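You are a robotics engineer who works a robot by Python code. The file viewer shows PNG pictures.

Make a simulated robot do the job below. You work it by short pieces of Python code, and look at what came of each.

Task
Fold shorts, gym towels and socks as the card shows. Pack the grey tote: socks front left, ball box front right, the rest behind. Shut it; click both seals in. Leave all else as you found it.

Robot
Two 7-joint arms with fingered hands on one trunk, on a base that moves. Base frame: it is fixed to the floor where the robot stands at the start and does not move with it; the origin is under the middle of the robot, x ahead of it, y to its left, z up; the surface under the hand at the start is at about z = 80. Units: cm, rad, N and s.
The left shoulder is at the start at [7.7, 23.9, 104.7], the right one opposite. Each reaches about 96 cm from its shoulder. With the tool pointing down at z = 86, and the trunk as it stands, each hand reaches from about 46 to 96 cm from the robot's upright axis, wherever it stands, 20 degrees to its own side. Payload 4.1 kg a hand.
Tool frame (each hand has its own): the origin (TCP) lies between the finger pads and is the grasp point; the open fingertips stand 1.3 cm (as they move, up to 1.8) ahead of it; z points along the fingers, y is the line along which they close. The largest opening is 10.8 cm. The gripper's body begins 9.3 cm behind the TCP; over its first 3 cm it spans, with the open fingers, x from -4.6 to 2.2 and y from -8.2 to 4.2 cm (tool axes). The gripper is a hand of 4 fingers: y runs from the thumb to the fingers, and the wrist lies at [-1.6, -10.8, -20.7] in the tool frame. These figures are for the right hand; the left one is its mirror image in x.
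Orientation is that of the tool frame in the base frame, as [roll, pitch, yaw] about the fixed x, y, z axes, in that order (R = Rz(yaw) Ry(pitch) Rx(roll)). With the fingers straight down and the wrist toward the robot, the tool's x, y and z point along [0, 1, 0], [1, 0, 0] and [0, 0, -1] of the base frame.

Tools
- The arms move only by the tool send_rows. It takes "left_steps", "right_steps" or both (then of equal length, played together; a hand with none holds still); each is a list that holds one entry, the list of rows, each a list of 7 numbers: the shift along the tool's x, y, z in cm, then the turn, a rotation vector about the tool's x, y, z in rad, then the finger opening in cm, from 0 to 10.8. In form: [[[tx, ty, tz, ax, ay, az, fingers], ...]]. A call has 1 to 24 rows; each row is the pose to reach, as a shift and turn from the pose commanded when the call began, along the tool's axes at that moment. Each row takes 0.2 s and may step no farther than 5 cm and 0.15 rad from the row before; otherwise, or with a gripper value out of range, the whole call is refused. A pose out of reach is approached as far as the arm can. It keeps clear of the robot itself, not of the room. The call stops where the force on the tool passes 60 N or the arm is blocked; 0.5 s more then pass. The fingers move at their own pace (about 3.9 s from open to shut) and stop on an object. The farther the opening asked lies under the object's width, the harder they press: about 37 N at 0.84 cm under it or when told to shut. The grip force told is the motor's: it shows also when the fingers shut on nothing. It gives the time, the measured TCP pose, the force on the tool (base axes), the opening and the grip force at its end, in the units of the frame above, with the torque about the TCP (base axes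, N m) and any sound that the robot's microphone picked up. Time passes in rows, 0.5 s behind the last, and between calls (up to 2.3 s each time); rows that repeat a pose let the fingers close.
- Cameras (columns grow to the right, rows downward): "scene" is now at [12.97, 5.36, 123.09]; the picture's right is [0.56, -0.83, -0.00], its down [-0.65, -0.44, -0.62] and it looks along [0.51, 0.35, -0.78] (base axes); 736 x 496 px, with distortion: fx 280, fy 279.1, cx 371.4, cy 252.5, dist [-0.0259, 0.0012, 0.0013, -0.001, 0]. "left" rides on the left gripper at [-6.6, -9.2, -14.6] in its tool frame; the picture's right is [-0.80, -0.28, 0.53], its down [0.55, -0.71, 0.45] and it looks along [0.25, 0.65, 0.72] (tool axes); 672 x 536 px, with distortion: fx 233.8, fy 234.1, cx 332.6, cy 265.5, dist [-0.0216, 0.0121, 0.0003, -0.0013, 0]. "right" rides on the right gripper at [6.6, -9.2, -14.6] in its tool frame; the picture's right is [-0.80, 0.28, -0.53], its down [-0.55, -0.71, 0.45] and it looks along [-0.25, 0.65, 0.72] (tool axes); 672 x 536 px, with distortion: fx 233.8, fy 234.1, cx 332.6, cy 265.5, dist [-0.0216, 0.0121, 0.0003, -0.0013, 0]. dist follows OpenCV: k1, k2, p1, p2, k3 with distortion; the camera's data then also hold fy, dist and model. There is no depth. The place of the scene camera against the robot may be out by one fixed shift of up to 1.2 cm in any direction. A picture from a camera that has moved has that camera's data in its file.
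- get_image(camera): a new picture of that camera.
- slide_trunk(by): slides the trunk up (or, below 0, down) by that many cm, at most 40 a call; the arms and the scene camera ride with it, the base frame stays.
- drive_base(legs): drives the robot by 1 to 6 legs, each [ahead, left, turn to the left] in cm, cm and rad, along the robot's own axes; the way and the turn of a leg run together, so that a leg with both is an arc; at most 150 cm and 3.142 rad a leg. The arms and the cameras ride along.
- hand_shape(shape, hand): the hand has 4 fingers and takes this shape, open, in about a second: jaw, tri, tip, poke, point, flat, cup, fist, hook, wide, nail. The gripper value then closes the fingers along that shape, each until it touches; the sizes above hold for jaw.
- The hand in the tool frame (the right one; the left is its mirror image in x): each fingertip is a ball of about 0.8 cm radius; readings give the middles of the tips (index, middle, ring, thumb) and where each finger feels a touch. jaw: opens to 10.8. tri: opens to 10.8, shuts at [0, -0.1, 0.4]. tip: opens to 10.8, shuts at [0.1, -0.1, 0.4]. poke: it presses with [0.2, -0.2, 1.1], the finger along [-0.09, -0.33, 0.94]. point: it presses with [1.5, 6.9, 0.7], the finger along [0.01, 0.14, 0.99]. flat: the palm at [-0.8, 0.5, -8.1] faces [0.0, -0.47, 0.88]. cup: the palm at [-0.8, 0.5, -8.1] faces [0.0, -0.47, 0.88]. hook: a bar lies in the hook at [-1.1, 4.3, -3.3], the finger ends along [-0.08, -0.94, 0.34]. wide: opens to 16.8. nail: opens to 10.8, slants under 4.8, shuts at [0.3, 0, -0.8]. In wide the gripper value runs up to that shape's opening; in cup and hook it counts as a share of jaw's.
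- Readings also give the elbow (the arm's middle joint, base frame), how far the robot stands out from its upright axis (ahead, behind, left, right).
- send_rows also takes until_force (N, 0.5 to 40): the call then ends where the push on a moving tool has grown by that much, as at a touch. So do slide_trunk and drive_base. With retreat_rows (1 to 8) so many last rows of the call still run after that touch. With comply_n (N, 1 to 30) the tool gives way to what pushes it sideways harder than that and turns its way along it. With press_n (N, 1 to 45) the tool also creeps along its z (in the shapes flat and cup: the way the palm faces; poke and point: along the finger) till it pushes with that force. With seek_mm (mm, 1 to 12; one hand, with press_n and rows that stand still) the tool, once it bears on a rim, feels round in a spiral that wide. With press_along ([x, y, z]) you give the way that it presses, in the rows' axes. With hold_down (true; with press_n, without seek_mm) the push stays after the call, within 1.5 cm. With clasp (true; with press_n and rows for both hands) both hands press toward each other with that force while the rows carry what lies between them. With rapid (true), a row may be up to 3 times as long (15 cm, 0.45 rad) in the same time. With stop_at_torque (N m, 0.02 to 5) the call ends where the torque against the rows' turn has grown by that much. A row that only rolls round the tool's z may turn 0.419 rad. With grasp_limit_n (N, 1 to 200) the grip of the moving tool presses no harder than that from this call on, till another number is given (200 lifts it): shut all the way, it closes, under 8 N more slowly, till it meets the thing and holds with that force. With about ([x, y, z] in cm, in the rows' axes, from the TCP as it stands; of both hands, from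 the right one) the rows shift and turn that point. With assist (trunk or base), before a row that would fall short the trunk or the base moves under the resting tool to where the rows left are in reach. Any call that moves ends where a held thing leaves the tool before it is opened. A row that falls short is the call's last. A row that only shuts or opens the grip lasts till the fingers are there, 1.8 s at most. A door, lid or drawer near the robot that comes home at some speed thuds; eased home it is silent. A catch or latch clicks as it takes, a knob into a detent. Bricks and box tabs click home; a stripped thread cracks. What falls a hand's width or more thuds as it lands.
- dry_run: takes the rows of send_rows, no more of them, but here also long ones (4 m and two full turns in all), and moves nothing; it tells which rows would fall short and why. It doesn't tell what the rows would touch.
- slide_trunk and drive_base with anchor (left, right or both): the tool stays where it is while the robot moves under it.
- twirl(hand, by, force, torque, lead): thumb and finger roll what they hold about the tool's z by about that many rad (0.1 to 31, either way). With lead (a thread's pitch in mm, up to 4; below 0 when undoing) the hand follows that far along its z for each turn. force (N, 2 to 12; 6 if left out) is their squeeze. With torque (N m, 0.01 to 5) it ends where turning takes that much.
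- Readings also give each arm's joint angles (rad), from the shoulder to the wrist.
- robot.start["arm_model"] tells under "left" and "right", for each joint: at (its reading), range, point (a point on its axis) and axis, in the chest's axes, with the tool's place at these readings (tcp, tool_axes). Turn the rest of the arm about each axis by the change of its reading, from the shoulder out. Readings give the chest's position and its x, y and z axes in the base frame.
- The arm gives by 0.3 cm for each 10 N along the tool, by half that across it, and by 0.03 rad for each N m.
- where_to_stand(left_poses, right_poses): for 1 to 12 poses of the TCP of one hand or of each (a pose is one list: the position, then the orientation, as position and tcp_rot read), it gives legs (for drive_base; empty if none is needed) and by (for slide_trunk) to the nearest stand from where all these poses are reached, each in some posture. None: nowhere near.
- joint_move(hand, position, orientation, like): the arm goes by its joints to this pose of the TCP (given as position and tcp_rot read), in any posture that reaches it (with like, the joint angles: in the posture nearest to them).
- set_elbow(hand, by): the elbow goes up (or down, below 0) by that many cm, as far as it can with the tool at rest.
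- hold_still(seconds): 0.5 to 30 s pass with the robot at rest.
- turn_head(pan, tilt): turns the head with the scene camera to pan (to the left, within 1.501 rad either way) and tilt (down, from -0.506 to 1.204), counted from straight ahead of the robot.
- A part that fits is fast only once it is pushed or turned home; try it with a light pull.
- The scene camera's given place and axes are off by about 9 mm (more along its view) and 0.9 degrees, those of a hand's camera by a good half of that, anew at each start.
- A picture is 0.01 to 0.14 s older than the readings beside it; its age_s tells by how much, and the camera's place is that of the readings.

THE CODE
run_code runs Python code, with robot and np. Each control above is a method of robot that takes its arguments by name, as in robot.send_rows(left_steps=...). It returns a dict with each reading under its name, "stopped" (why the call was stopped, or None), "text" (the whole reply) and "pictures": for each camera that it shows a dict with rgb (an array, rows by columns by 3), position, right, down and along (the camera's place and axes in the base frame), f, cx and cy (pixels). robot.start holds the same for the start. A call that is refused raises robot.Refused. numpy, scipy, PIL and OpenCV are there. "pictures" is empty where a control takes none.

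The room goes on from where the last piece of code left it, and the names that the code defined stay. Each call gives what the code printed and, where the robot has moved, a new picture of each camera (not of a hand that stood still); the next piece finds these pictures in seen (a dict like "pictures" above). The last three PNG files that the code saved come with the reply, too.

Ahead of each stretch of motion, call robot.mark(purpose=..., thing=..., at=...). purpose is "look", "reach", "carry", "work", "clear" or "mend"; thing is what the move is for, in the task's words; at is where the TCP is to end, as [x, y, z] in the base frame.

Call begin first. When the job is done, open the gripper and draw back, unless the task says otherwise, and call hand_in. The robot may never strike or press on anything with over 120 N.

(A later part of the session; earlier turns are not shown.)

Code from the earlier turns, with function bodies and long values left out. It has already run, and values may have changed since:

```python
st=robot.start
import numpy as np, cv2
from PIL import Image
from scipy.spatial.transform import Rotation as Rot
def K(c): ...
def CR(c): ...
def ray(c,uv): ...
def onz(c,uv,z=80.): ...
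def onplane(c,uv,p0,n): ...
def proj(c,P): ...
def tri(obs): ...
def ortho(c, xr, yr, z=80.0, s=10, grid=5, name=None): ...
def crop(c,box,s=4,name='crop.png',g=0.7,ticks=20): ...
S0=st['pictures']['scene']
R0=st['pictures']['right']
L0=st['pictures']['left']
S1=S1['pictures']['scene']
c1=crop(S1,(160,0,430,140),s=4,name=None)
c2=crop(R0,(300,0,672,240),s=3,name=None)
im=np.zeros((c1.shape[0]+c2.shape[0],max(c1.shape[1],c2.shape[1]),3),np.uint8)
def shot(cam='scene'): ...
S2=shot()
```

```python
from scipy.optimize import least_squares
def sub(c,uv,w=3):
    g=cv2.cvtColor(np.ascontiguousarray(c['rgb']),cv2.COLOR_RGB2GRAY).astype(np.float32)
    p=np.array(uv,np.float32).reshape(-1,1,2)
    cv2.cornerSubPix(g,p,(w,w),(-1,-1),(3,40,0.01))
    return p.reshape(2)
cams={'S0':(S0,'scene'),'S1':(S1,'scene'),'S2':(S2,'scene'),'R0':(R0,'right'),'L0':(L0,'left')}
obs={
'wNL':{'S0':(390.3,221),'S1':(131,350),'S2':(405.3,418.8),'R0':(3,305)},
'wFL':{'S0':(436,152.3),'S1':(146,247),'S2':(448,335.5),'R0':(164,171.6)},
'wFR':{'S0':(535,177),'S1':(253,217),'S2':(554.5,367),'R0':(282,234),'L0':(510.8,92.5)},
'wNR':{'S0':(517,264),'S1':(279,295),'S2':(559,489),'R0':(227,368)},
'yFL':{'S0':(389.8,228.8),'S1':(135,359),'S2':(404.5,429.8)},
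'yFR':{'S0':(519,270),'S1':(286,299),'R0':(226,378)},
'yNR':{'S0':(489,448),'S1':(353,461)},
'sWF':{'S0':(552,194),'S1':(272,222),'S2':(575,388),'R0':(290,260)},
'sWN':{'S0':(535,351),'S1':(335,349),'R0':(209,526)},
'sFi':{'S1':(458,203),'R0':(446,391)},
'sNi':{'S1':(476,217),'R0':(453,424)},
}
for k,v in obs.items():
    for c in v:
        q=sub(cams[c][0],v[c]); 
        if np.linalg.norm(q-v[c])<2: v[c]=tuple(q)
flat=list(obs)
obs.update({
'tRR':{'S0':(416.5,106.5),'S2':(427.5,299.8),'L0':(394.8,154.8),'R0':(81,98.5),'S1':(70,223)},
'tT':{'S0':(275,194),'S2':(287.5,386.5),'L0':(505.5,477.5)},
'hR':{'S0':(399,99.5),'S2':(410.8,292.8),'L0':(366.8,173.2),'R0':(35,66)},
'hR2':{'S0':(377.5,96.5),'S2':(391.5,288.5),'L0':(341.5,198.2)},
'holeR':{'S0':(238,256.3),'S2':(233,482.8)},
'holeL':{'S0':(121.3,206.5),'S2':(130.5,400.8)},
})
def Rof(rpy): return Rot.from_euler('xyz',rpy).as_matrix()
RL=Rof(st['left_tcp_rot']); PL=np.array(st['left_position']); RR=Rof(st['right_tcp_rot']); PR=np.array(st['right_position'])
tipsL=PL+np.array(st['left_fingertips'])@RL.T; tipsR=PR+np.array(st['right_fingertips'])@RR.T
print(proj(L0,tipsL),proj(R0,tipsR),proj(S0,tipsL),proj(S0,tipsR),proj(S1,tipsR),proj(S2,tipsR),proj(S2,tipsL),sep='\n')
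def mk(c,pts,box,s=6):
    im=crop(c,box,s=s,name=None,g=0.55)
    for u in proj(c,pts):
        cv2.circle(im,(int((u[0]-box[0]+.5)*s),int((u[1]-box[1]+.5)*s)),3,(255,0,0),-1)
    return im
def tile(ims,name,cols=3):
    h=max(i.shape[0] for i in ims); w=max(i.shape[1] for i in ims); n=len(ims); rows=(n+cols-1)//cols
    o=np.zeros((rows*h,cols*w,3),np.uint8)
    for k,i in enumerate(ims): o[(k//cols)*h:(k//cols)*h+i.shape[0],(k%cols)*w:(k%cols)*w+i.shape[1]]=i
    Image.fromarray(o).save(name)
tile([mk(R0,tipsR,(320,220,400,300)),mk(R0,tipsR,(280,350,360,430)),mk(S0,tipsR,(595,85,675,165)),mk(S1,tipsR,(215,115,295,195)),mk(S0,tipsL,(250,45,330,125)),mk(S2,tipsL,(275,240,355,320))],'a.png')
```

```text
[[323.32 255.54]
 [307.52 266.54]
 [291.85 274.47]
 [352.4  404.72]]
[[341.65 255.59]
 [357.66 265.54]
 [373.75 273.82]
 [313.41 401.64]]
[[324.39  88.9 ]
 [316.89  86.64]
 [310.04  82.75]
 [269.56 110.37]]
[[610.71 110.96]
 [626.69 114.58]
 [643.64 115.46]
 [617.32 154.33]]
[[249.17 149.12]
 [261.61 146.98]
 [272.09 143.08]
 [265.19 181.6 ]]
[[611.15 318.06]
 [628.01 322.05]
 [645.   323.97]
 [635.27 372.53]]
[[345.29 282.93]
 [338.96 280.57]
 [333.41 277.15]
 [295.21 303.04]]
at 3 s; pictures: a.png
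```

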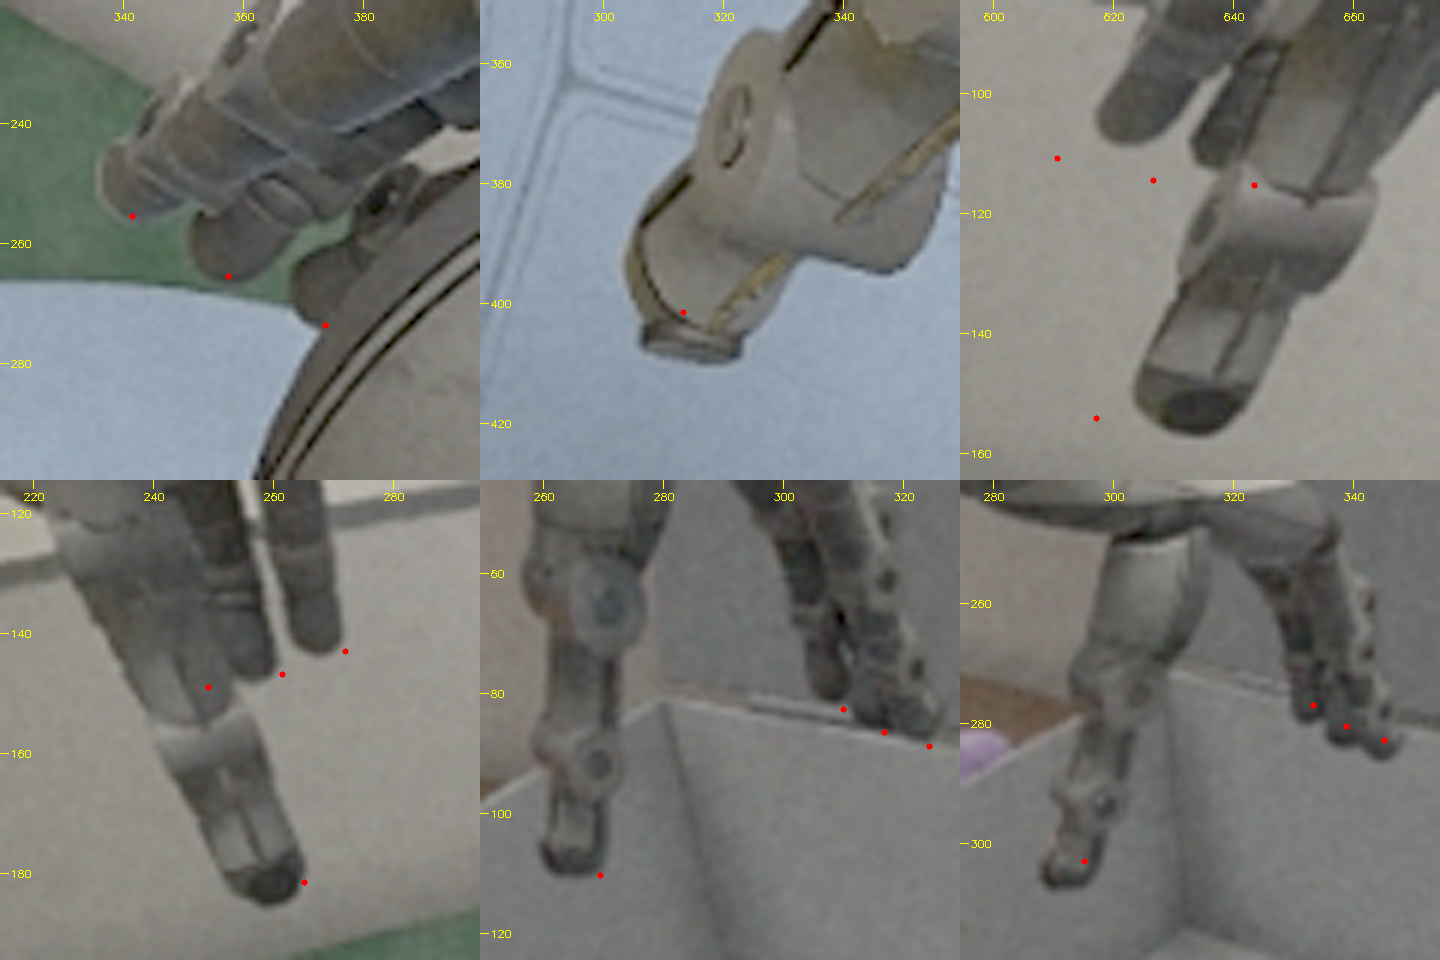

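```python
known=[('R0',tipsR[0],(342,249.5),1),('R0',tipsR[1],(358,259.3),1),('R0',tipsR[2],(374.5,267.5),1.5),('R0',tipsR[3],(315.5,395),3),
('S0',tipsR[0],(623,102.5),1.5),('S0',tipsR[3],(634,147),3),('S0',tipsL[3],(265,104.5),2),('S0',tipsL[0],(321.5,82.5),1.5),('S0',tipsL[2],(307,77),1.5),
('S1',tipsR[1],(257,143),1.5),('S1',tipsR[2],(267,139),1.5),('S1',tipsR[3],(258.5,178),3),
('S2',tipsL[0],(344.5,282.3),1.5),('S2',tipsL[1],(338.5,280),1.5),('S2',tipsL[2],(332.5,276),1.5),('S2',tipsL[3],(293,302),2),('S2',tipsR[0],(622,317),2),('S2',tipsR[3],(650.5,377),3),
('L0',tipsL[0],(323.5,256.2),1),('L0',tipsL[1],(307.8,266.2),1),('L0',tipsL[2],(290.5,274.2),1.5),('L0',tipsL[3],(354,406),3)]
def fix(c,kind,cal=None):
    cal=CAL if cal is None else cal
    p=cal[kind]; R=CR(c); d=dict(c)
    R2=R@Rot.from_rotvec(p[3:6]).as_matrix()
    d['position']=np.array(c['position'])+R@p[:3]+(p[6:9] if len(p)>6 else 0)
    d['right'],d['down'],d['along']=R2.T
    return d
names=list(obs)
def unpack(x): return {'scene':x[:9],'right':x[9:15],'left':x[15:21]},x[21],x[22:].reshape(-1,3)
def res(x):
    cal,zt,P=unpack(x); C={k:fix(c,kind,cal) for k,(c,kind) in cams.items()}
    o=[]
    for n,p in zip(names,P):
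        for c,uv in obs[n].items(): o+=list((proj(C[c],p)[0]-uv)/0.8)
        if n in flat and n[0] in 'wy': o.append((p[2]-zt)/0.1)
    i=names.index
    o+=[(P[i('holeR')][2]-P[i('tRR')][2])/0.1,(P[i('holeL')][2]-P[i('tRR')][2])/0.1]
    for c,p,uv,s in known: o+=list((proj(C[c],p)[0]-uv)/s)
    o+=list(cal['scene']/np.r_[.5,.5,.8,.01,.01,.01,.5,.5,.5])+list(cal['right']/np.r_[.3,.3,.4,.006,.006,.006])+list(cal['left']/np.r_[.3,.3,.4,.006,.006,.006])
    return np.array(o)
P0=[onz(cams[list(obs[n])[0]][0],obs[n][list(obs[n])[0]],80 if n in flat else 92)[0] for n in names]
sol=least_squares(res,np.r_[np.zeros(21),80,np.ravel(P0)],loss='soft_l1')
CAL,zt,P=unpack(sol.x)
np.set_printoptions(precision=3); print(CAL,zt,np.sqrt(np.mean(sol.fun**2))); np.set_printoptions(precision=2)
for n,p in zip(names,P): print(n,p)
print(np.sort(np.abs(sol.fun))[-10:])
```

```text
{'scene': array([ 0.426, -0.574,  1.243,  0.001, -0.009,  0.001,  0.08 , -0.151, -0.916]), 'right': array([-0.078,  0.53 ,  0.054, -0.002,  0.001,  0.009]), 'left': array([-0.032, -0.034,  0.427, -0.003,  0.   ,  0.002])} 80.22798875727418 0.5070136957278493
wNL [50.38 26.19 80.23]
wFL [79.28 29.85 80.22]
wFR [82.91  5.04 80.23]
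wNR [53.98  1.23 80.19]
yFL [48.36 25.02 80.24]
yFR [52.81  0.26 80.24]
yNR [23.99 -4.55 80.24]
sWF [77.23  0.74 81.18]
sWN [38.94 -5.9  81.14]
sFi [ 69.59 -48.86  80.36]
sNi [ 63.04 -50.22  80.63]
tRR [69.77 32.46 94.9 ]
tT [36.76 42.42 89.16]
hR [70.01 36.87 95.08]
hR2 [68.66 41.76 95.3 ]
holeR [22.05 30.92 94.9 ]
holeL [18.3  52.69 94.9 ]
[1.14 1.15 1.15 1.16 1.45 1.55 1.55 1.77 1.83 2.07]
at 3 s; pictures: none, as the robot has not moved
```

```python
s0,s1,s2,r0,l0=[fix(*cams[k]) for k in ['S0','S1','S2','R0','L0']]
print('rim',onz(s0,[(416.5,106.5),(280.3,81.3),(106,188.3),(293.3,264.5)],94.9))
print('rim s2',onz(s2,[(427.5,299.8),(124.8,376.5)],94.9))
print('bottom',onz(s0,[(410.8,165.8),(312,317)],80.1),onz(r0,[(104,187.5)],80.1))
print('floor in',onz(s0,[(292.5,136)],80.6),onz(s2,[(312,314)],80.6),onz(l0,[(419.8,218.2)],80.6))
print('div',onz(s0,[(194.5,167.5),(275,194)],89.1),onz(s2,[(215,350),(287.5,386.5)],89.1))
print('div floor',onz(s0,[(213,201.5),(288.5,228.5)],80.6),onz(s2,[(223.5,383.5),(293.5,424)],80.6))
print('tab R',onz(s0,[(232,241.5),(261,252.7),(243.5,271.7),(215,259.5)],94.9))
print('table edge',onz(s1,[(330,493),(450,411),(608,303)],80.1), onz(s0,[(185,310),(283,362),(540,485)],80.1))
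print('wall',onz(s1,[(100,238),(290,188),(468,141)],80.1))
print('seal block',onz(r0,[(123,178),(134,165),(101,171)],80.1))
print('ballbox top',onz(s1,[(336,381),(412,341),(426,364),(349,408)],84.3), onz(s0,[(528,379),(636,423),(639,463),(521,412)],84.3))
print('box bottom',onz(s1,[(353,418),(423,374)],80.1))
```

```text
rim [[69.71 32.5  94.9 ]
 [63.64 67.23 94.9 ]
 [19.01 59.26 94.9 ]
 [24.96 24.41 94.9 ]]
rim s2 [[69.71 32.43 94.9 ]
 [19.08 59.12 94.9 ]]
bottom [[70.03 32.4  80.1 ]
 [25.01 24.96 80.1 ]] [[69.78 32.62 80.1 ]]
floor in [[63.36 67.19 80.6 ]] [[63.55 67.41 80.6 ]] [[69.55 32.86 80.6 ]]
div [[33.48 62.34 89.1 ]
 [36.78 42.48 89.1 ]] [[33.55 62.32 89.1 ]
 [36.89 42.35 89.1 ]]
div floor [[33.12 61.87 80.6 ]
 [36.66 41.78 80.6 ]] [[33.34 61.64 80.6 ]
 [36.61 41.75 80.6 ]]
tab R [[23.16 33.49 94.9 ]
 [24.01 28.99 94.9 ]
 [20.92 28.5  94.9 ]
 [20.13 32.83 94.9 ]]
table edge [[ 21.86  -0.95  80.1 ]
 [ 24.92 -18.98  80.1 ]
 [ 30.85 -57.43  80.1 ]] [[ 13.96  43.15  80.1 ]
 [ 17.3   23.64  80.1 ]
 [ 24.03 -10.97  80.1 ]]
wall [[ 87.32  41.43  80.1 ]
 [ 94.84  -6.09  80.1 ]
 [108.05 -77.75  80.1 ]]
seal block [[73.22 32.53 80.1 ]
 [76.8  33.6  80.1 ]
 [72.14 35.13 80.1 ]]
ballbox top [[ 32.66  -4.86  84.3 ]
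 [ 34.61 -17.24  84.3 ]
 [ 30.65 -17.55  84.3 ]
 [ 28.77  -5.57  84.3 ]] [[ 32.9   -5.18  84.3 ]
 [ 35.05 -17.21  84.3 ]
 [ 30.92 -17.88  84.3 ]
 [ 28.7   -5.56  84.3 ]]
box bottom [[ 28.71  -5.87  80.1 ]
 [ 30.95 -17.81  80.1 ]]
at 3 s; pictures: none, as the robot has not moved
```

```python
open('helpers2.py','w').write('''
A0=0.172
TF={'a':A0,'o':np.zeros(3)}   # table frame in base (odometry) frame
def Rz(a): return Rot.from_rotvec([0,0,a]).as_matrix()
def T2B(p): return np.array(p,float)@Rz(TF['a']).T+TF['o']
def B2T(p): return (np.array(p,float)-TF['o'])@Rz(TF['a'])
def camT(c):
    d=dict(c); d['position']=B2T(c['position']); R=Rz(TF['a']).T
    for k in ('right','down','along'): d[k]=R@np.array(c[k])
    return d
def look(cam='scene'):
    raw=robot.get_image(camera=cam)['pictures'][cam]
    c=camT(fix(raw,cam)); c['raw']=raw; c['kind']=cam
    return c
RD=np.array([[0,1,0],[1,0,0],[0,0,-1.]]).T
def ori(yaw=0,pitch=0,roll=0):
    # fingers down, tool y along +u; yaw about up; pitch>0 points the fingers forward (toward tool y); roll about tool y
    return Rz(yaw)@RD@Rot.from_rotvec([-pitch,0,0]).as_matrix()@Rot.from_rotvec([0,roll,0]).as_matrix()
AM=robot.start['arm_model']
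def fk(h,q,full=False):
    m=AM[h]; R=np.eye(3); t=np.zeros(3); pts=[]; ax=[]
    for i in range(7):
        a=np.array(m['axis'][i]); a=a/np.linalg.norm(a); p=np.array(m['point'][i])
        pts.append(R@p+t); ax.append(R@a)
        Ri=Rot.from_rotvec(a*(q[i]-m['at'][i])).as_matrix()
        t=R@(p-Ri@p)+t; R=R@Ri
    P=R@np.array(m['tcp'])+t; RT=R@np.array(m['tool_axes']).T
    return (P,RT,np.array(pts),np.array(ax)) if full else (P,RT)
def ik(h,P,R,q0,it=60):
    m=AM[h]; lo,hi=np.array(m['range']).T; q=np.array(q0,float); mid=(lo+hi)/2
    for k in range(it):
        p,r,pts,ax=fk(h,q,True)
        e=np.r_[(P-p)/30,Rot.from_matrix(R@r.T).as_rotvec()]
        J=np.r_[np.cross(ax,p-pts).T/30,ax.T]
        n=np.linalg.norm(e)
        if n>0.3: e=e*0.3/n
        Ji=J.T@np.linalg.inv(J@J.T+2e-3*np.eye(6))
        g=-((q-mid)/((hi-lo)/2))**5*0.15
        dq=Ji@e+(np.eye(7)-np.linalg.pinv(J)@J)@g
        q=np.clip(q+dq,lo+0.02,hi-0.02)
        if n<1e-3 and k>8: break
    p,r,pts,ax=fk(h,q,True)
    return q,np.linalg.norm(P-p),Rot.from_matrix(R@r.T).magnitude(),pts
def chk(h,poses,stand,q0=None,verbose=True):
    # stand: u,v,heading,chest z (table frame)
    q=AM[h]['at'] if q0 is None else q0; lo,hi=np.array(AM[h]['range']).T
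    c=np.array([stand[0],stand[1],stand[3]]); Rb=Rz(stand[2]); worst=0; mg=9
    for P,R in poses:
        q,ep,er,pts=ik(h,Rb.T@(np.array(P)-c),Rb.T@R,q)
        m=np.minimum(q-lo,hi-q)
        worst=max(worst,ep+30*er); mg=min(mg,m.min())
        if verbose: print(h,np.array(P),'err %.1f %.2f'%(ep,er),'q',q,'margin %.2f j%d'%(m.min(),m.argmin()),'elbow',(Rb@pts[3]+c).round(0))
    return worst,mg,q
''')
exec(open('helpers2.py').read())
s0,s1,s2,r0,l0=[camT(fix(*cams[k])) for k in ['S0','S1','S2','R0','L0']]
ortho(s1,(18,96),(-105,-5),z=80.6,s=12,name='a.png')
ortho(r0,(18,96),(-105,-5),z=80.6,s=12,name='b.png')
print(B2T([[69.71,32.5,94.9],[63.64,67.23,94.9],[19.01,59.26,94.9],[24.96,24.41,94.9],[33.5,62.3,89],[36.8,42.4,89],[22.05,30.92,94.9],[18.3,52.69,94.9],[73.22,32.53,80],[76.8,33.6,80]]))
```

```text
[[74.24 20.09 94.9 ]
 [74.21 55.35 94.9 ]
 [28.87 55.13 94.9 ]
 [28.77 19.78 94.9 ]
 [43.67 55.65 89.  ]
 [43.51 35.48 89.  ]
 [27.02 26.69 94.9 ]
 [27.05 48.78 94.9 ]
 [77.71 19.52 80.  ]
 [81.42 19.96 80.  ]]
at 3 s; pictures: a.png, b.png
```

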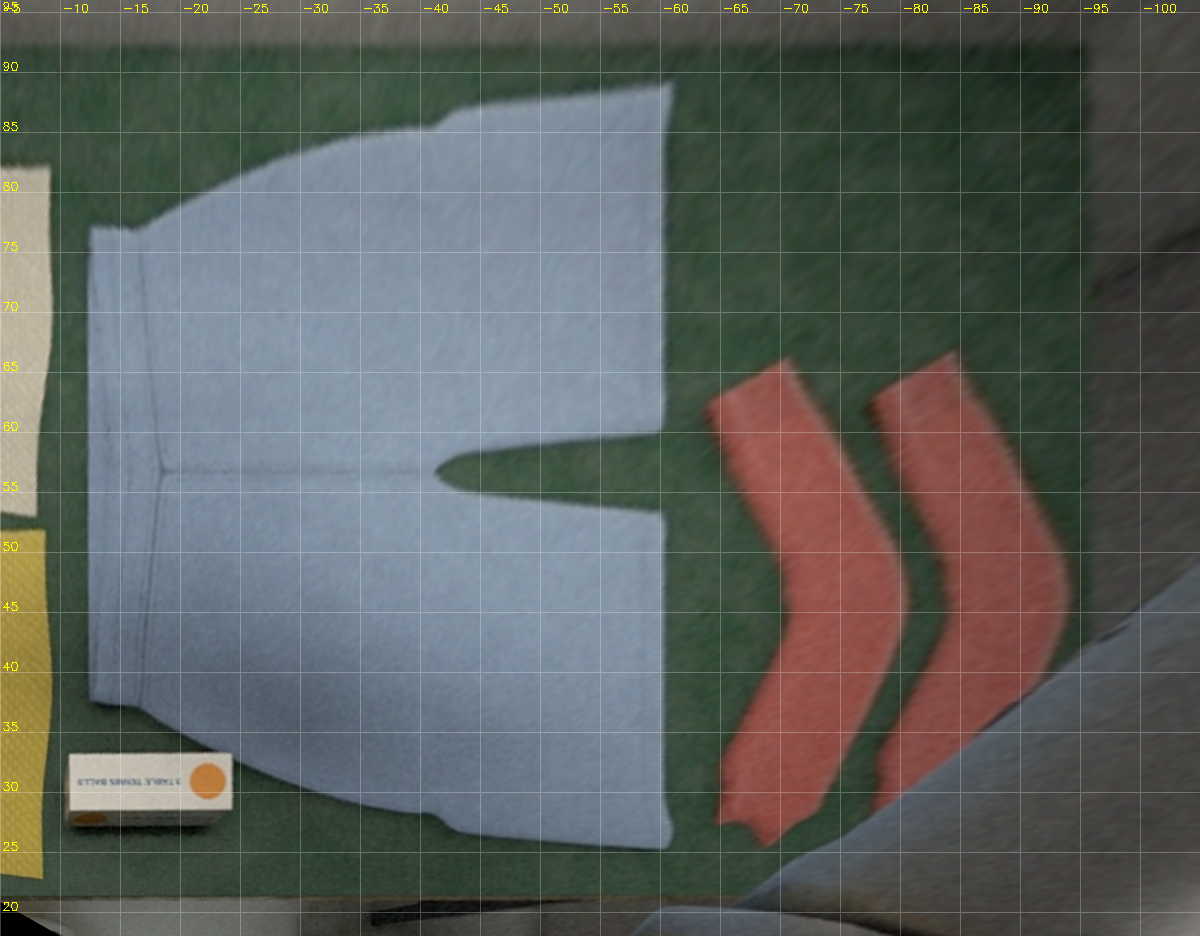

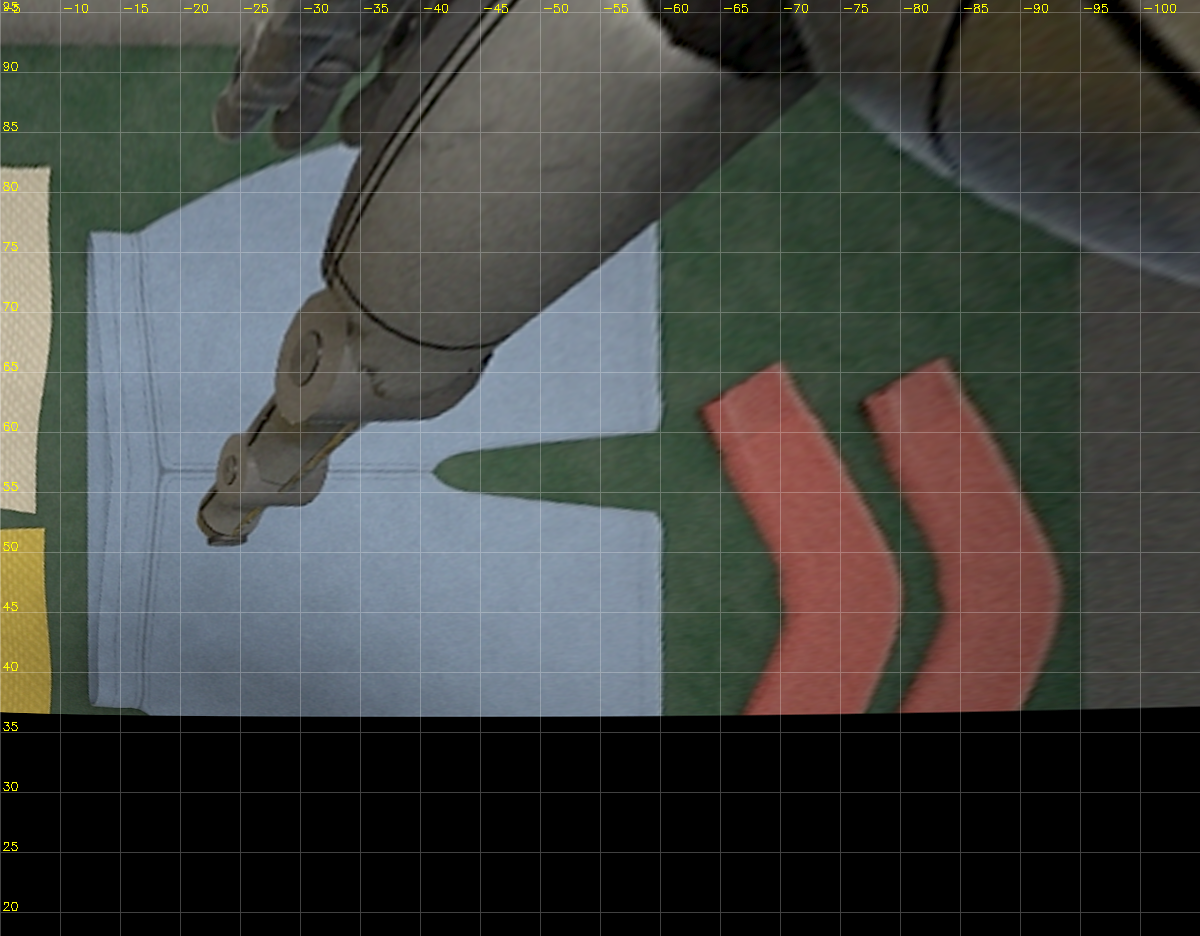

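```python
robot.mark(purpose='look',thing='room beside the socks',at=[56.2,-0.84,106.81])
r=robot.turn_head(pan=-1.2,tilt=0.8)
s3=look()
crop(s3,(0,0,736,496),s=2,name='a.png',g=0.5,ticks=50)
ortho(s3,(-80,100),(-130,20),z=0,s=5,grid=10,name='b.png')
```

```text
at 6 s; pictures: scene, a.png, b.png
```

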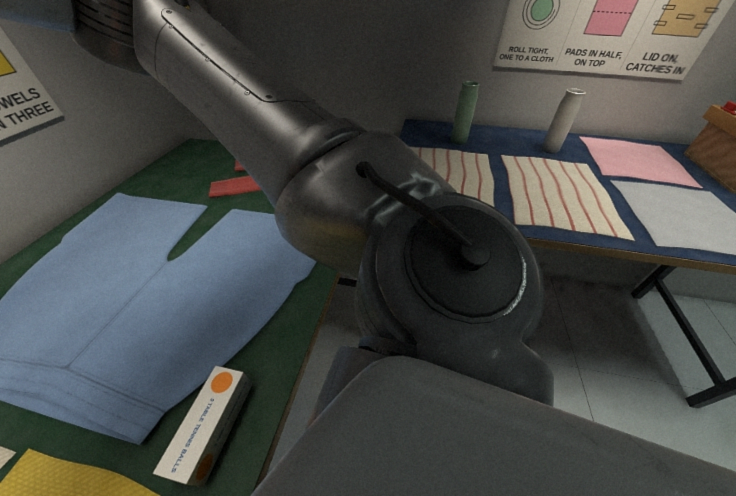

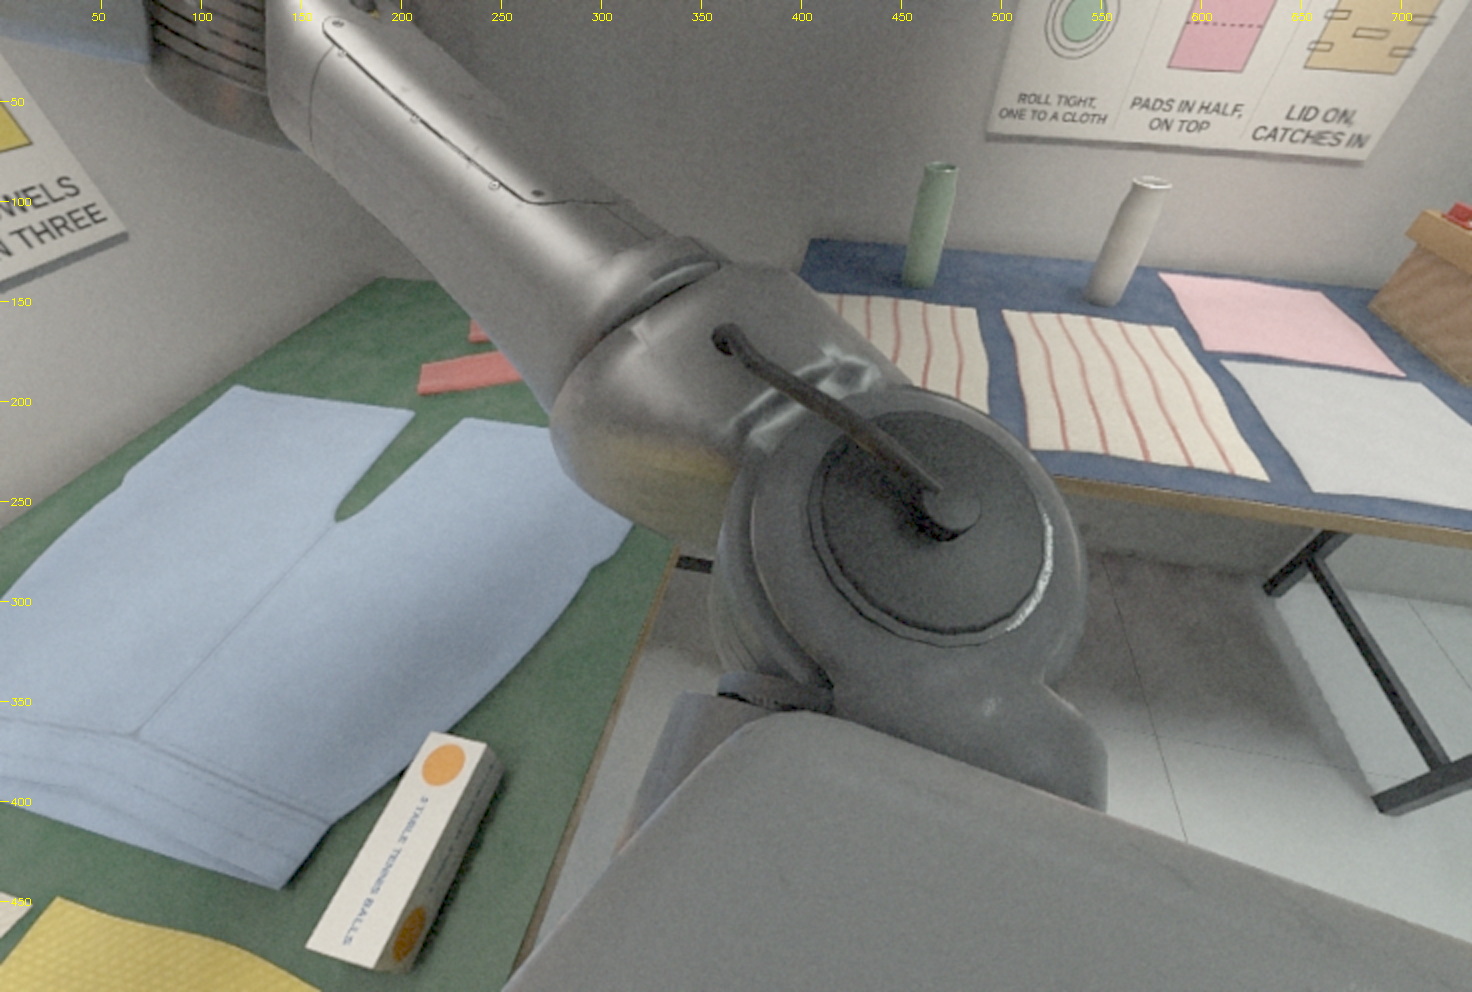

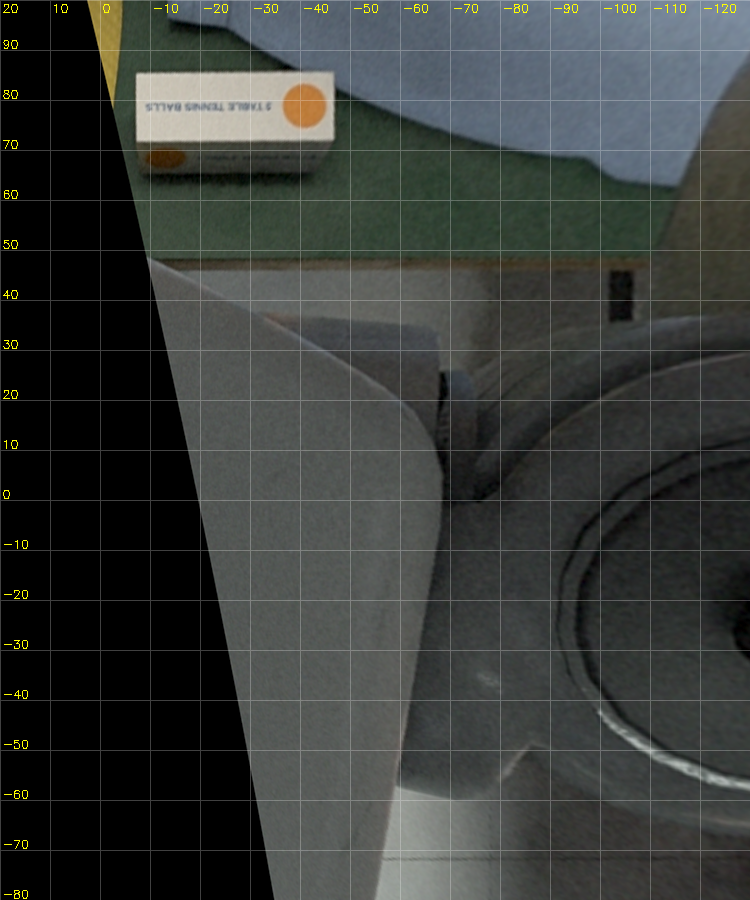

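```python
print('blue table front edge',onz(s3,[(530,238),(735,256)],80))
print('blue back edge',onz(s3,[(405,119),(560,133),(685,144)],80))
print('bottles',onz(s3,[(460,142),(551,151)],80))
print('green back corner',onz(s3,[(190,139),(215,140)],80))
print('floor/wall',onz(s3,[(560,276),(700,298)],0),'legs',onz(s3,[(636,298),(693,406)],0))
print('own table legs',onz(s1,[(521,438),(524,370)],0))
crop(s1,(440,250,736,496),s=4,name='a.png',g=0.4)
```

```text
blue table front edge [[-18.32 -64.41  80.  ]
 [-62.68 -67.92  80.  ]]
blue back edge [[  18.1  -129.91   80.  ]
 [ -40.92 -129.09   80.  ]
 [ -85.08 -130.53   80.  ]]
bottles [[  -3.48 -112.37   80.  ]
 [ -33.75 -112.12   80.  ]]
green back corner [[ 92.64 -96.32  80.  ]
 [ 82.83 -97.12  80.  ]]
floor/wall [[ -77.33 -132.59    0.  ]
 [-150.48 -131.66    0.  ]] legs [[-114.6  -124.52    0.  ]
 [-114.83  -69.84    0.  ]]
own table legs [[ 11.86 -69.9    0.  ]
 [ 29.16 -92.73   0.  ]]
at 6 s; pictures: a.png
```

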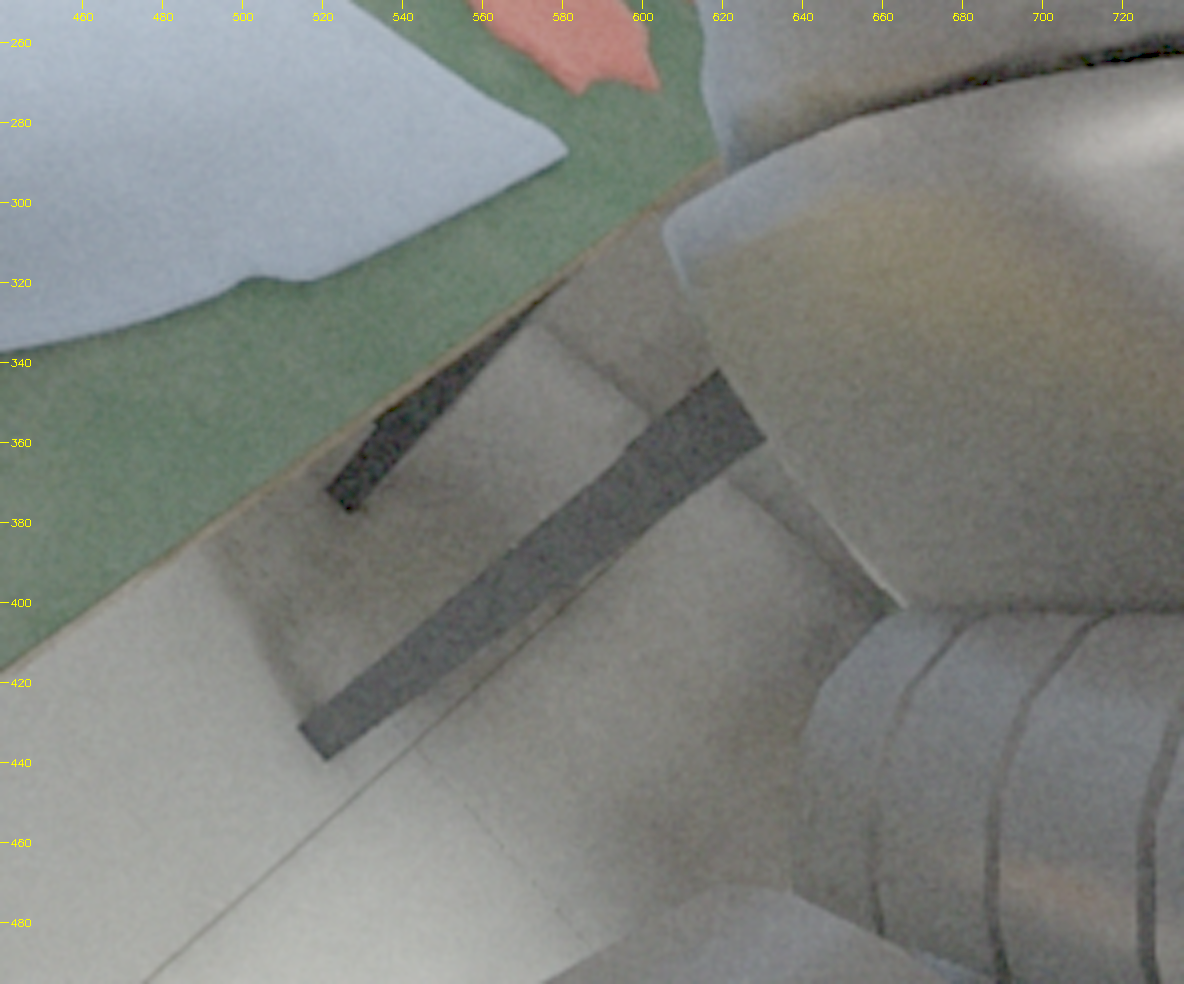

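```python
UC=56.8
def foldpath(ug,v,uc,n=9,h=0.75,p_end=0.4,z0=81.7,z1=83.0):
    out=[]; r=ug-uc
    for t in np.linspace(0,1,n):
        th=np.pi*t
        out.append((np.array([uc+r*np.cos(th),v,z0+(z1-z0)*t+h*abs(r)*np.sin(th)]),ori(0,p_end*t)))
    return out
for su in (-2,-6,-10):
  for cz in (105,115,125):
    for hd in (0,-0.2):
      for pe in (0,0.4):
        stand=(su,-30,hd,cz)
        wl=chk('left',foldpath(74,-19.5,UC,p_end=pe),stand,verbose=False)
        wr=chk('right',foldpath(83.5,-55,UC,p_end=pe),stand,verbose=False)
        print(stand,pe,'L %.1f %.2f'%wl[:2],'R %.1f %.2f'%wr[:2])
```

```text
(-2, -30, 0, 105) 0 L 22.1 0.02 R 24.9 0.02
(-2, -30, 0, 105) 0.4 L 22.7 0.02 R 57.1 0.02
(-2, -30, -0.2, 105) 0 L 36.9 0.02 R 14.6 0.02
(-2, -30, -0.2, 105) 0.4 L 37.9 0.02 R 44.2 0.02
(-2, -30, 0, 115) 0 L 13.1 0.02 R 21.4 0.02
(-2, -30, 0, 115) 0.4 L 5.7 0.02 R 49.6 0.02
(-2, -30, -0.2, 115) 0 L 24.1 0.02 R 14.7 0.02
(-2, -30, -0.2, 115) 0.4 L 12.6 0.02 R 31.3 0.02
(-2, -30, 0, 125) 0 L 0.0 0.06 R 14.0 0.02
(-2, -30, 0, 125) 0.4 L 0.0 0.11 R 26.5 0.02
(-2, -30, -0.2, 125) 0 L 5.9 0.02 R 33.7 0.02
(-2, -30, -0.2, 125) 0.4 L 0.0 0.02 R 33.7 0.02
(-6, -30, 0, 105) 0 L 12.7 0.02 R 15.8 0.02
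(-6, -30, 0, 105) 0.4 L 16.7 0.02 R 46.2 0.02
(-6, -30, -0.2, 105) 0 L 25.5 0.02 R 30.7 0.02
(-6, -30, -0.2, 105) 0.4 L 25.8 0.02 R 30.7 0.02
(-6, -30, 0, 115) 0 L 5.1 0.02 R 12.1 0.02
(-6, -30, 0, 115) 0.4 L 2.7 0.02 R 33.5 0.02
(-6, -30, -0.2, 115) 0 L 15.8 0.02 R 38.2 0.02
(-6, -30, -0.2, 115) 0.4 L 7.6 0.02 R 38.2 0.02
(-6, -30, 0, 125) 0 L 0.0 0.14 R 27.0 0.02
(-6, -30, 0, 125) 0.4 L 0.0 0.18 R 27.2 0.02
(-6, -30, -0.2, 125) 0 L 0.0 0.03 R 46.5 0.02
(-6, -30, -0.2, 125) 0.4 L 0.0 0.08 R 46.5 0.02
(-10, -30, 0, 105) 0 L 3.8 0.02 R 27.2 0.02
(-10, -30, 0, 105) 0.4 L 9.6 0.02 R 30.0 0.02
(-10, -30, -0.2, 105) 0 L 15.5 0.02 R 45.6 0.02
(-10, -30, -0.2, 105) 0.4 L 20.2 0.02 R 45.6 0.02
(-10, -30, 0, 115) 0 L 0.0 0.06 R 34.6 0.02
(-10, -30, 0, 115) 0.4 L 0.0 0.06 R 34.6 0.02
(-10, -30, -0.2, 115) 0 L 7.5 0.02 R 50.7 0.02
(-10, -30, -0.2, 115) 0.4 L 4.6 0.02 R 50.7 0.02
(-10, -30, 0, 125) 0 L 0.0 0.24 R 46.4 0.02
(-10, -30, 0, 125) 0.4 L 0.0 0.27 R 46.4 0.02
(-10, -30, -0.2, 125) 0 L 0.0 0.11 R 58.1 0.02
(-10, -30, -0.2, 125) 0.4 L 0.0 0.15 R 58.1 0.02
at 6 s; pictures: none, as the robot has not moved
```

```python
for cz in (110,116,122):
    print('chest',cz)
    for h,ug,v in (('left',74,-19.5),('right',83.5,-55)):
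        p=foldpath(ug,v,UC,p_end=0.6)
        w,m,q=chk(h,p[:3],(1,-31,0,cz))
        w,m,q=chk(h,p[6:],(-25,-31,0,cz),q0=q)
```

```text
chest 110
left [ 74.  -19.5  81.7] err 0.0 0.00 q [ 1.    0.64 -0.99  1.69  0.6  -1.4   1.14] margin 0.61 j5 elbow [41.  8. 96.]
left [ 72.69 -19.5   86.8 ] err 0.0 0.00 q [ 1.05  0.71 -1.01  1.83  0.6  -1.45  1.22] margin 0.56 j5 elbow [42. 10. 99.]
left [ 68.96 -19.5   91.15] err 0.0 0.00 q [ 1.09  0.8  -1.04  2.03  0.58 -1.52  1.34] margin 0.48 j3 elbow [ 41.  12. 102.]
left [ 44.64 -19.5   91.8 ] err 0.0 0.00 q [ 1.01  0.81 -1.12  2.06  0.17 -1.42  1.44] margin 0.46 j3 elbow [14. 13. 99.]
left [ 40.91 -19.5   87.77] err 0.0 0.00 q [ 0.87  0.8  -1.17  2.12 -0.06 -1.44  1.5 ] margin 0.39 j3 elbow [11. 14. 95.]
left [ 39.6 -19.5  83. ] err 0.0 0.00 q [ 0.74  0.75 -1.19  2.07 -0.3  -1.38  1.53] margin 0.45 j3 elbow [ 8. 14. 90.]
right [ 83.5 -55.   81.7] err 0.0 0.00 q [ 1.32  0.8  -1.3   0.94 -1.87  0.86 -2.61] margin 0.39 j6 elbow [ 44. -72. 109.]
right [ 81.47 -55.    89.53] err 0.0 0.00 q [ 1.45  0.94 -1.4   1.18 -1.88  0.88 -2.45] margin 0.55 j6 elbow [ 42. -75. 115.]
right [ 75.68 -55.    96.18] err 0.0 0.00 q [ 1.57  1.12 -1.45  1.51 -1.95  0.93 -2.23] margin 0.77 j6 elbow [ 38. -79. 120.]
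right [ 37.92 -55.    96.83] err 0.0 0.00 q [ 1.52  1.36 -1.41  2.19 -2.5   1.1  -1.64] margin 0.33 j3 elbow [  5. -85. 121.]
right [ 32.13 -55.    90.5 ] err 0.0 0.00 q [ 1.28  1.36 -1.34  2.42 -2.82  1.28 -1.47] margin 0.04 j4 elbow [  4. -87. 116.]
right [ 30.1 -55.   83. ] err 6.2 0.25 q [ 0.37  1.09 -0.55  2.45 -2.84  1.27 -1.94] margin 0.02 j4 elbow [ -5. -87.  94.]
chest 116
left [ 74.  -19.5  81.7] err 0.0 0.00 q [ 0.9   0.58 -0.99  1.61  0.49 -1.32  1.12] margin 0.69 j5 elbow [40.  7. 98.]
left [ 72.69 -19.5   86.8 ] err 0.0 0.00 q [ 0.93  0.65 -0.99  1.77  0.47 -1.39  1.19] margin 0.62 j5 elbow [ 40.   9. 100.]
left [ 68.96 -19.5   91.15] err 0.0 0.00 q [ 0.94  0.73 -1.01  1.98  0.43 -1.48  1.29] margin 0.52 j5 elbow [ 39.  11. 102.]
left [ 44.64 -19.5   91.8 ] err 0.0 0.00 q [ 0.85  0.73 -1.07  1.98  0.03 -1.36  1.38] margin 0.53 j3 elbow [11. 12. 99.]
left [ 40.91 -19.5   87.77] err 0.0 0.00 q [ 0.71  0.71 -1.11  2.02 -0.21 -1.35  1.43] margin 0.49 j3 elbow [ 8. 13. 95.]
left [ 39.6 -19.5  83. ] err 0.0 0.00 q [ 0.58  0.66 -1.12  1.93 -0.44 -1.25  1.49] margin 0.58 j3 elbow [ 4. 12. 91.]
right [ 83.5 -55.   81.7] err 0.0 0.00 q [ 1.25  0.74 -1.33  0.87 -1.89  0.76 -2.61] margin 0.39 j6 elbow [ 44. -71. 112.]
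right [ 81.47 -55.    89.53] err 0.0 0.00 q [ 1.39  0.9  -1.45  1.15 -1.93  0.78 -2.39] margin 0.61 j6 elbow [ 43. -75. 118.]
right [ 75.68 -55.    96.18] err 0.0 0.00 q [ 1.52  1.09 -1.51  1.52 -2.04  0.85 -2.13] margin 0.82 j4 elbow [ 39. -79. 124.]
right [ 37.92 -55.    96.83] err 0.0 0.00 q [ 1.4   1.31 -1.43  2.19 -2.67  1.11 -1.55] margin 0.19 j4 elbow [  7. -85. 124.]
right [ 32.13 -55.    90.5 ] err 2.7 0.11 q [ 0.7   1.22 -0.83  2.38 -2.84  1.28 -1.76] margin 0.02 j4 elbow [  1. -88. 108.]
right [ 30.1 -55.   83. ] err 4.2 0.19 q [-0.07  0.45 -0.04  2.29 -2.84  0.95 -2.76] margin 0.02 j4 elbow [-18. -72.  81.]
chest 122
left [ 74.  -19.5  81.7] err 0.0 0.00 q [ 0.82  0.52 -0.99  1.51  0.4  -1.22  1.09] margin 0.78 j5 elbow [ 38.   5. 101.]
left [ 72.69 -19.5   86.8 ] err 0.0 0.00 q [ 0.83  0.58 -0.98  1.68  0.36 -1.31  1.15] margin 0.70 j5 elbow [ 38.   7. 102.]
left [ 68.96 -19.5   91.15] err 0.0 0.00 q [ 0.81  0.65 -0.99  1.9   0.3  -1.42  1.23] margin 0.59 j5 elbow [ 37.  10. 103.]
left [ 44.64 -19.5   91.8 ] err 0.0 0.00 q [ 0.71  0.64 -1.03  1.88 -0.11 -1.27  1.34] margin 0.64 j3 elbow [  8.  10. 100.]
left [ 40.91 -19.5   87.77] err 0.0 0.00 q [ 0.57  0.62 -1.05  1.89 -0.34 -1.22  1.4 ] margin 0.62 j3 elbow [ 4. 11. 96.]
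left [ 39.6 -19.5  83. ] err 0.0 0.00 q [ 0.45  0.57 -1.05  1.78 -0.58 -1.1   1.5 ] margin 0.73 j3 elbow [ 0. 10. 93.]
right [ 83.5 -55.   81.7] err 0.0 0.00 q [ 1.19  0.67 -1.35  0.76 -1.88  0.67 -2.66] margin 0.35 j6 elbow [ 44. -69. 114.]
right [ 81.47 -55.    89.53] err 0.0 0.00 q [ 1.34  0.85 -1.51  1.1  -1.97  0.69 -2.35] margin 0.65 j6 elbow [ 43. -73. 122.]
right [ 75.68 -55.    96.18] err 0.0 0.00 q [ 1.47  1.04 -1.58  1.5  -2.15  0.78 -2.02] margin 0.72 j4 elbow [ 40. -78. 128.]
right [ 37.92 -55.    96.83] err 0.0 0.00 q [ 1.28  1.24 -1.45  2.17 -2.83  1.12 -1.48] margin 0.03 j4 elbow [  8. -84. 126.]
right [ 32.13 -55.    90.5 ] err 6.1 0.26 q [ 0.52  1.12 -0.77  2.33 -2.84  1.22 -1.82] margin 0.02 j4 elbow [ -2. -87. 108.]
right [ 30.1 -55.   83. ] err 3.3 0.17 q [-0.16  0.3  -0.01  2.15 -2.84  0.73 -2.95] margin 0.02 j4 elbow [-22. -66.  85.]
at 6 s; pictures: none, as the robot has not moved
```

```python
stand=(1,-31,0,115); c=np.array([1,-31,115.])
q0=np.array(AM['right']['at'])
for tgt,pit in (((66,-55,104),0.3),((70,-55,100),0.0),((72,-55,108),0.5),((62,-50,112),0.6)):
    w,m,q1=chk('right',[(np.array(tgt,float),ori(0,pit))],stand,q0=[1.0,0.7,-1.0,1.7,0.6,-1.3,1.14])
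    pa=fk('right',q0)[0]; pb=fk('right',q1)[0]
    for t in np.linspace(0,1,9):
        p,r,pts,ax=fk('right',q0+(q1-q0)*t,True)
        d=(pb-pa)/np.linalg.norm(pb-pa); s=np.clip((p-pa)@d,0,np.linalg.norm(pb-pa))
        print('   ',(p+c).round(0),'dev %.0f'%np.linalg.norm(p-pa-s*d))
```

```text
right [ 66. -55. 104.] err 0.0 0.00 q [ 0.95  1.14 -0.83  2.26  0.61 -1.42  1.26] margin 0.26 j3 elbow [ 33. -85. 111.]
    [ 56. -32. 118.] dev 0
    [ 50. -24. 118.] dev 10
    [ 45. -19. 124.] dev 18
    [ 46. -20. 133.] dev 22
    [ 53. -24. 138.] dev 22
    [ 62. -32. 137.] dev 20
    [ 69. -40. 129.] dev 18
    [ 70. -48. 116.] dev 11
    [ 66. -55. 104.] dev 0
right [ 70. -55. 100.] err 0.0 0.00 q [ 1.09  1.04 -0.89  1.97  0.93 -1.44  1.09] margin 0.55 j3 elbow [ 37. -81. 112.]
    [ 56. -32. 118.] dev 0
    [ 50. -23. 119.] dev 11
    [ 46. -18. 126.] dev 19
    [ 50. -19. 136.] dev 24
    [ 59. -24. 141.] dev 25
    [ 70. -32. 138.] dev 25
    [ 77. -41. 127.] dev 22
    [ 77. -49. 113.] dev 13
    [ 70. -55. 100.] dev 0
right [ 72. -55. 108.] err 0.0 0.00 q [ 0.97  1.08 -0.82  2.12  0.42 -1.3   1.23] margin 0.39 j3 elbow [ 35. -83. 110.]
    [ 56. -32. 118.] dev 0
    [ 51. -24. 118.] dev 10
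    [ 47. -19. 124.] dev 17
    [ 48. -19. 132.] dev 21
    [ 55. -23. 138.] dev 22
    [ 63. -31. 138.] dev 21
    [ 71. -39. 131.] dev 19
    [ 74. -47. 120.] dev 12
    [ 72. -55. 108.] dev 0
right [ 62. -50. 112.] err 0.0 0.00 q [ 1.02  1.08 -0.86  2.46  0.32 -1.61  1.38] margin 0.05 j3 elbow [ 35. -83. 111.]
    [ 56. -32. 118.] dev 0
    [ 50. -23. 118.] dev 11
    [ 44. -18. 124.] dev 20
    [ 42. -18. 132.] dev 25
    [ 47. -22. 138.] dev 25
    [ 54. -28. 139.] dev 22
    [ 61. -35. 133.] dev 16
    [ 64. -43. 123.] dev 10
    [ 62. -50. 112.] dev 0
at 6 s; pictures: none, as the robot has not moved
```

```python
open('helpers3.py','w').write('''
from scipy.interpolate import PchipInterpolator, CubicSpline
from scipy.spatial.transform import Slerp
LAST={'r':None}
OPEN={'left':10.8,'right':10.8}
def keep(r):
    LAST['r']=r; return r
def pose(h):
    r=LAST['r']; return B2T(r[h+'_position']),Rz(TF['a']).T@Rof(r[h+'_tcp_rot'])
def base():
    x,y,a=LAST['r']['robot x, y, heading']; p=B2T([x,y,0]); return p[0],p[1],a-TF['a'],LAST['r']['chest position'][2]
def ypr(R):
    M=R@RD.T; e=Rot.from_matrix(M).as_euler('ZYX'); return np.array([e[0],-e[1],e[2]])
def say(hands=('left','right'),tips=False):
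    r=LAST['r']
    print('t',r['time_s'],'stopped',r['stopped'],'base',np.array(base()))
    for h in hands:
        P,R=pose(h); print(' ',h,P,'ypr',ypr(R),'open',r[h+'_opening'],'grip',r[h+'_gripper_force'],'F',(np.array(r[h+'_ft_force'])@Rz(TF['a'])).round(1),'q',np.array(r[h+'_joint angles']),'elb',B2T(r[h+'_elbow']).round(0))
        if tips: print('    tips',r[h+'_fingertips'])
    known=('time_s','left_','right_','trunk travel','robot x','stands out','chest','head pan')
    for l in r['text'].split('\\n'):
        if l and (not l.startswith(known) or 'touch' in l or 'mean' in l): print('  >>',l)
def mark(purpose,thing,at):
    robot.mark(purpose=purpose,thing=thing,at=[float(x) for x in T2B(at)])
def torows(P0,R0,seq):
    return [[float(x) for x in np.r_[R0.T@(P-P0),Rot.from_matrix(R0.T@R).as_rotvec(),o]] for P,R,o in seq]
def dense(h,wps,start=None,smooth=True):
    P0,R0=pose(h) if start is None else start
    Ps=[P0];Rs=[R0];Os=[OPEN[h]]
    for w in wps:
        Ps.append(np.array(w[0],float) if w[0] is not None else Ps[-1]); Rs.append(w[1] if len(w)>1 and w[1] is not None else Rs[-1]); Os.append(w[2] if len(w)>2 and w[2] is not None else Os[-1])
    return np.array(Ps),Rs,np.array(Os,float)
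def plan(W,step=3.0,rstep=0.11,ease=True,lin=False,nmin=2):
    D={h:dense(h,w) for h,w in W.items()}
    n=len(next(iter(D.values()))[0]); seg=np.zeros(n-1)
    for h,(Ps,Rs,Os) in D.items():
        assert len(Ps)==n
        for i in range(n-1):
            seg[i]=max(seg[i],np.linalg.norm(Ps[i+1]-Ps[i])/step,Rot.from_matrix(Rs[i].T@Rs[i+1]).magnitude()/rstep,0.05)
    T=np.r_[0,np.cumsum(seg)]
    N=max(nmin,int(np.ceil(T[-1]+(2 if ease else 0))))
    while True:
        w=np.ones(N)
        if ease and N>=4: w[0]=w[-1]=0.35; w[1]=w[-2]=0.75
        ts=np.minimum(np.cumsum(w)/w.sum()*T[-1],T[-1]); out={}; ok=True
        for h,(Ps,Rs,Os) in D.items():
            P=np.array([np.interp(ts,T,Ps[:,k]) for k in range(3)]).T if (lin or n<3) else PchipInterpolator(T,Ps)(ts)
            R=Slerp(T,Rot.from_matrix(Rs))(ts).as_matrix(); O=np.interp(ts,T,Os)
            out[h]=list(zip(P,R,O))
            pp,rr=Ps[0],Rs[0]
            for p,r,o in out[h]:
                if np.linalg.norm(p-pp)>min(4.7,step*1.3) or Rot.from_matrix(rr.T@r).magnitude()>0.142: ok=False
                pp,rr=p,r
        if ok: return out
        N+=1
def play(S,dry=False,**kw):
    N=len(next(iter(S.values()))); k=int(np.ceil(N/24)); b=np.linspace(0,N,k+1).round().astype(int)
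    for i in range(k):
        a={h+'_steps':[torows(*pose(h),s[b[i]:b[i+1]])] for h,s in S.items()}
        if dry:
            if k>1:
                idx=np.linspace(0,N-1,24).round().astype(int); a={h+'_steps':[torows(*pose(h),[s[j] for j in idx])] for h,s in S.items()}
            print(robot.dry_run(**a)['text']); return
        r=keep(robot.send_rows(**a,**kw))
        for h,s in S.items(): OPEN[h]=float(s[b[i+1]-1][2])
        if r['stopped']: print('STOPPED',r['stopped']); return r
        if not kw and i<k-1:
            for h,s in S.items():
                if np.linalg.norm(pose(h)[0]-s[b[i+1]-1][0])>1.2: print('SHORT',h); return r
    return r
def move(left=None,right=None,step=3.0,rstep=0.11,ease=True,lin=False,dry=False,nmin=2,hold=0,**kw):
    W={h:w for h,w in (('left',left),('right',right)) if w is not None}
    S=plan(W,step,rstep,ease,lin,nmin)
    for h in S: S[h]+= [S[h][-1]]*hold
    return play(S,dry=dry,**kw)
def leg_to(u,v,hd,cur=None):
    bu,bv,bh=(base()[:3] if cur is None else cur); d=Rz(-bh)[:2,:2]@np.array([u-bu,v-bv]); th=hd-bh
    if abs(th)>1e-4:
        M=np.array([[np.sin(th),-(1-np.cos(th))],[1-np.cos(th),np.sin(th)]])/th; d=np.linalg.solve(M,d)
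    return [float(d[0]),float(d[1]),float(th)]
def drive(u,v,hd,**kw):
    return keep(robot.drive_base(legs=[leg_to(u,v,hd)],**kw))
def head(pan,tilt): return keep(robot.turn_head(pan=pan,tilt=tilt))
def rpyB(R): return [float(x) for x in Rot.from_matrix(Rz(TF['a'])@R).as_euler('xyz')]
def jmove(h,P,R,like=None):
    kw={} if like is None else {'like':[float(x) for x in like]}
    return keep(robot.joint_move(hand=h,position=[float(x) for x in T2B(P)],orientation=rpyB(R),**kw))
''')
exec(open('helpers3.py').read())
keep(r); say()
mark('reach','shorts',[56,-32,118])
keep(robot.slide_trunk(by=11))
drive(0,-31,0)
head(-0.1,0.85)
say()
```

```text
Traceback (most recent call last):
  File "code15", line 91, in <module>
    keep(r); say()
             ~~~^^
IndexError: only integers, slices (`:`), ellipsis (`...`), numpy.newaxis (`None`) and integer or boolean arrays are valid indices
at 6 s; pictures: none, as the robot has not moved
```

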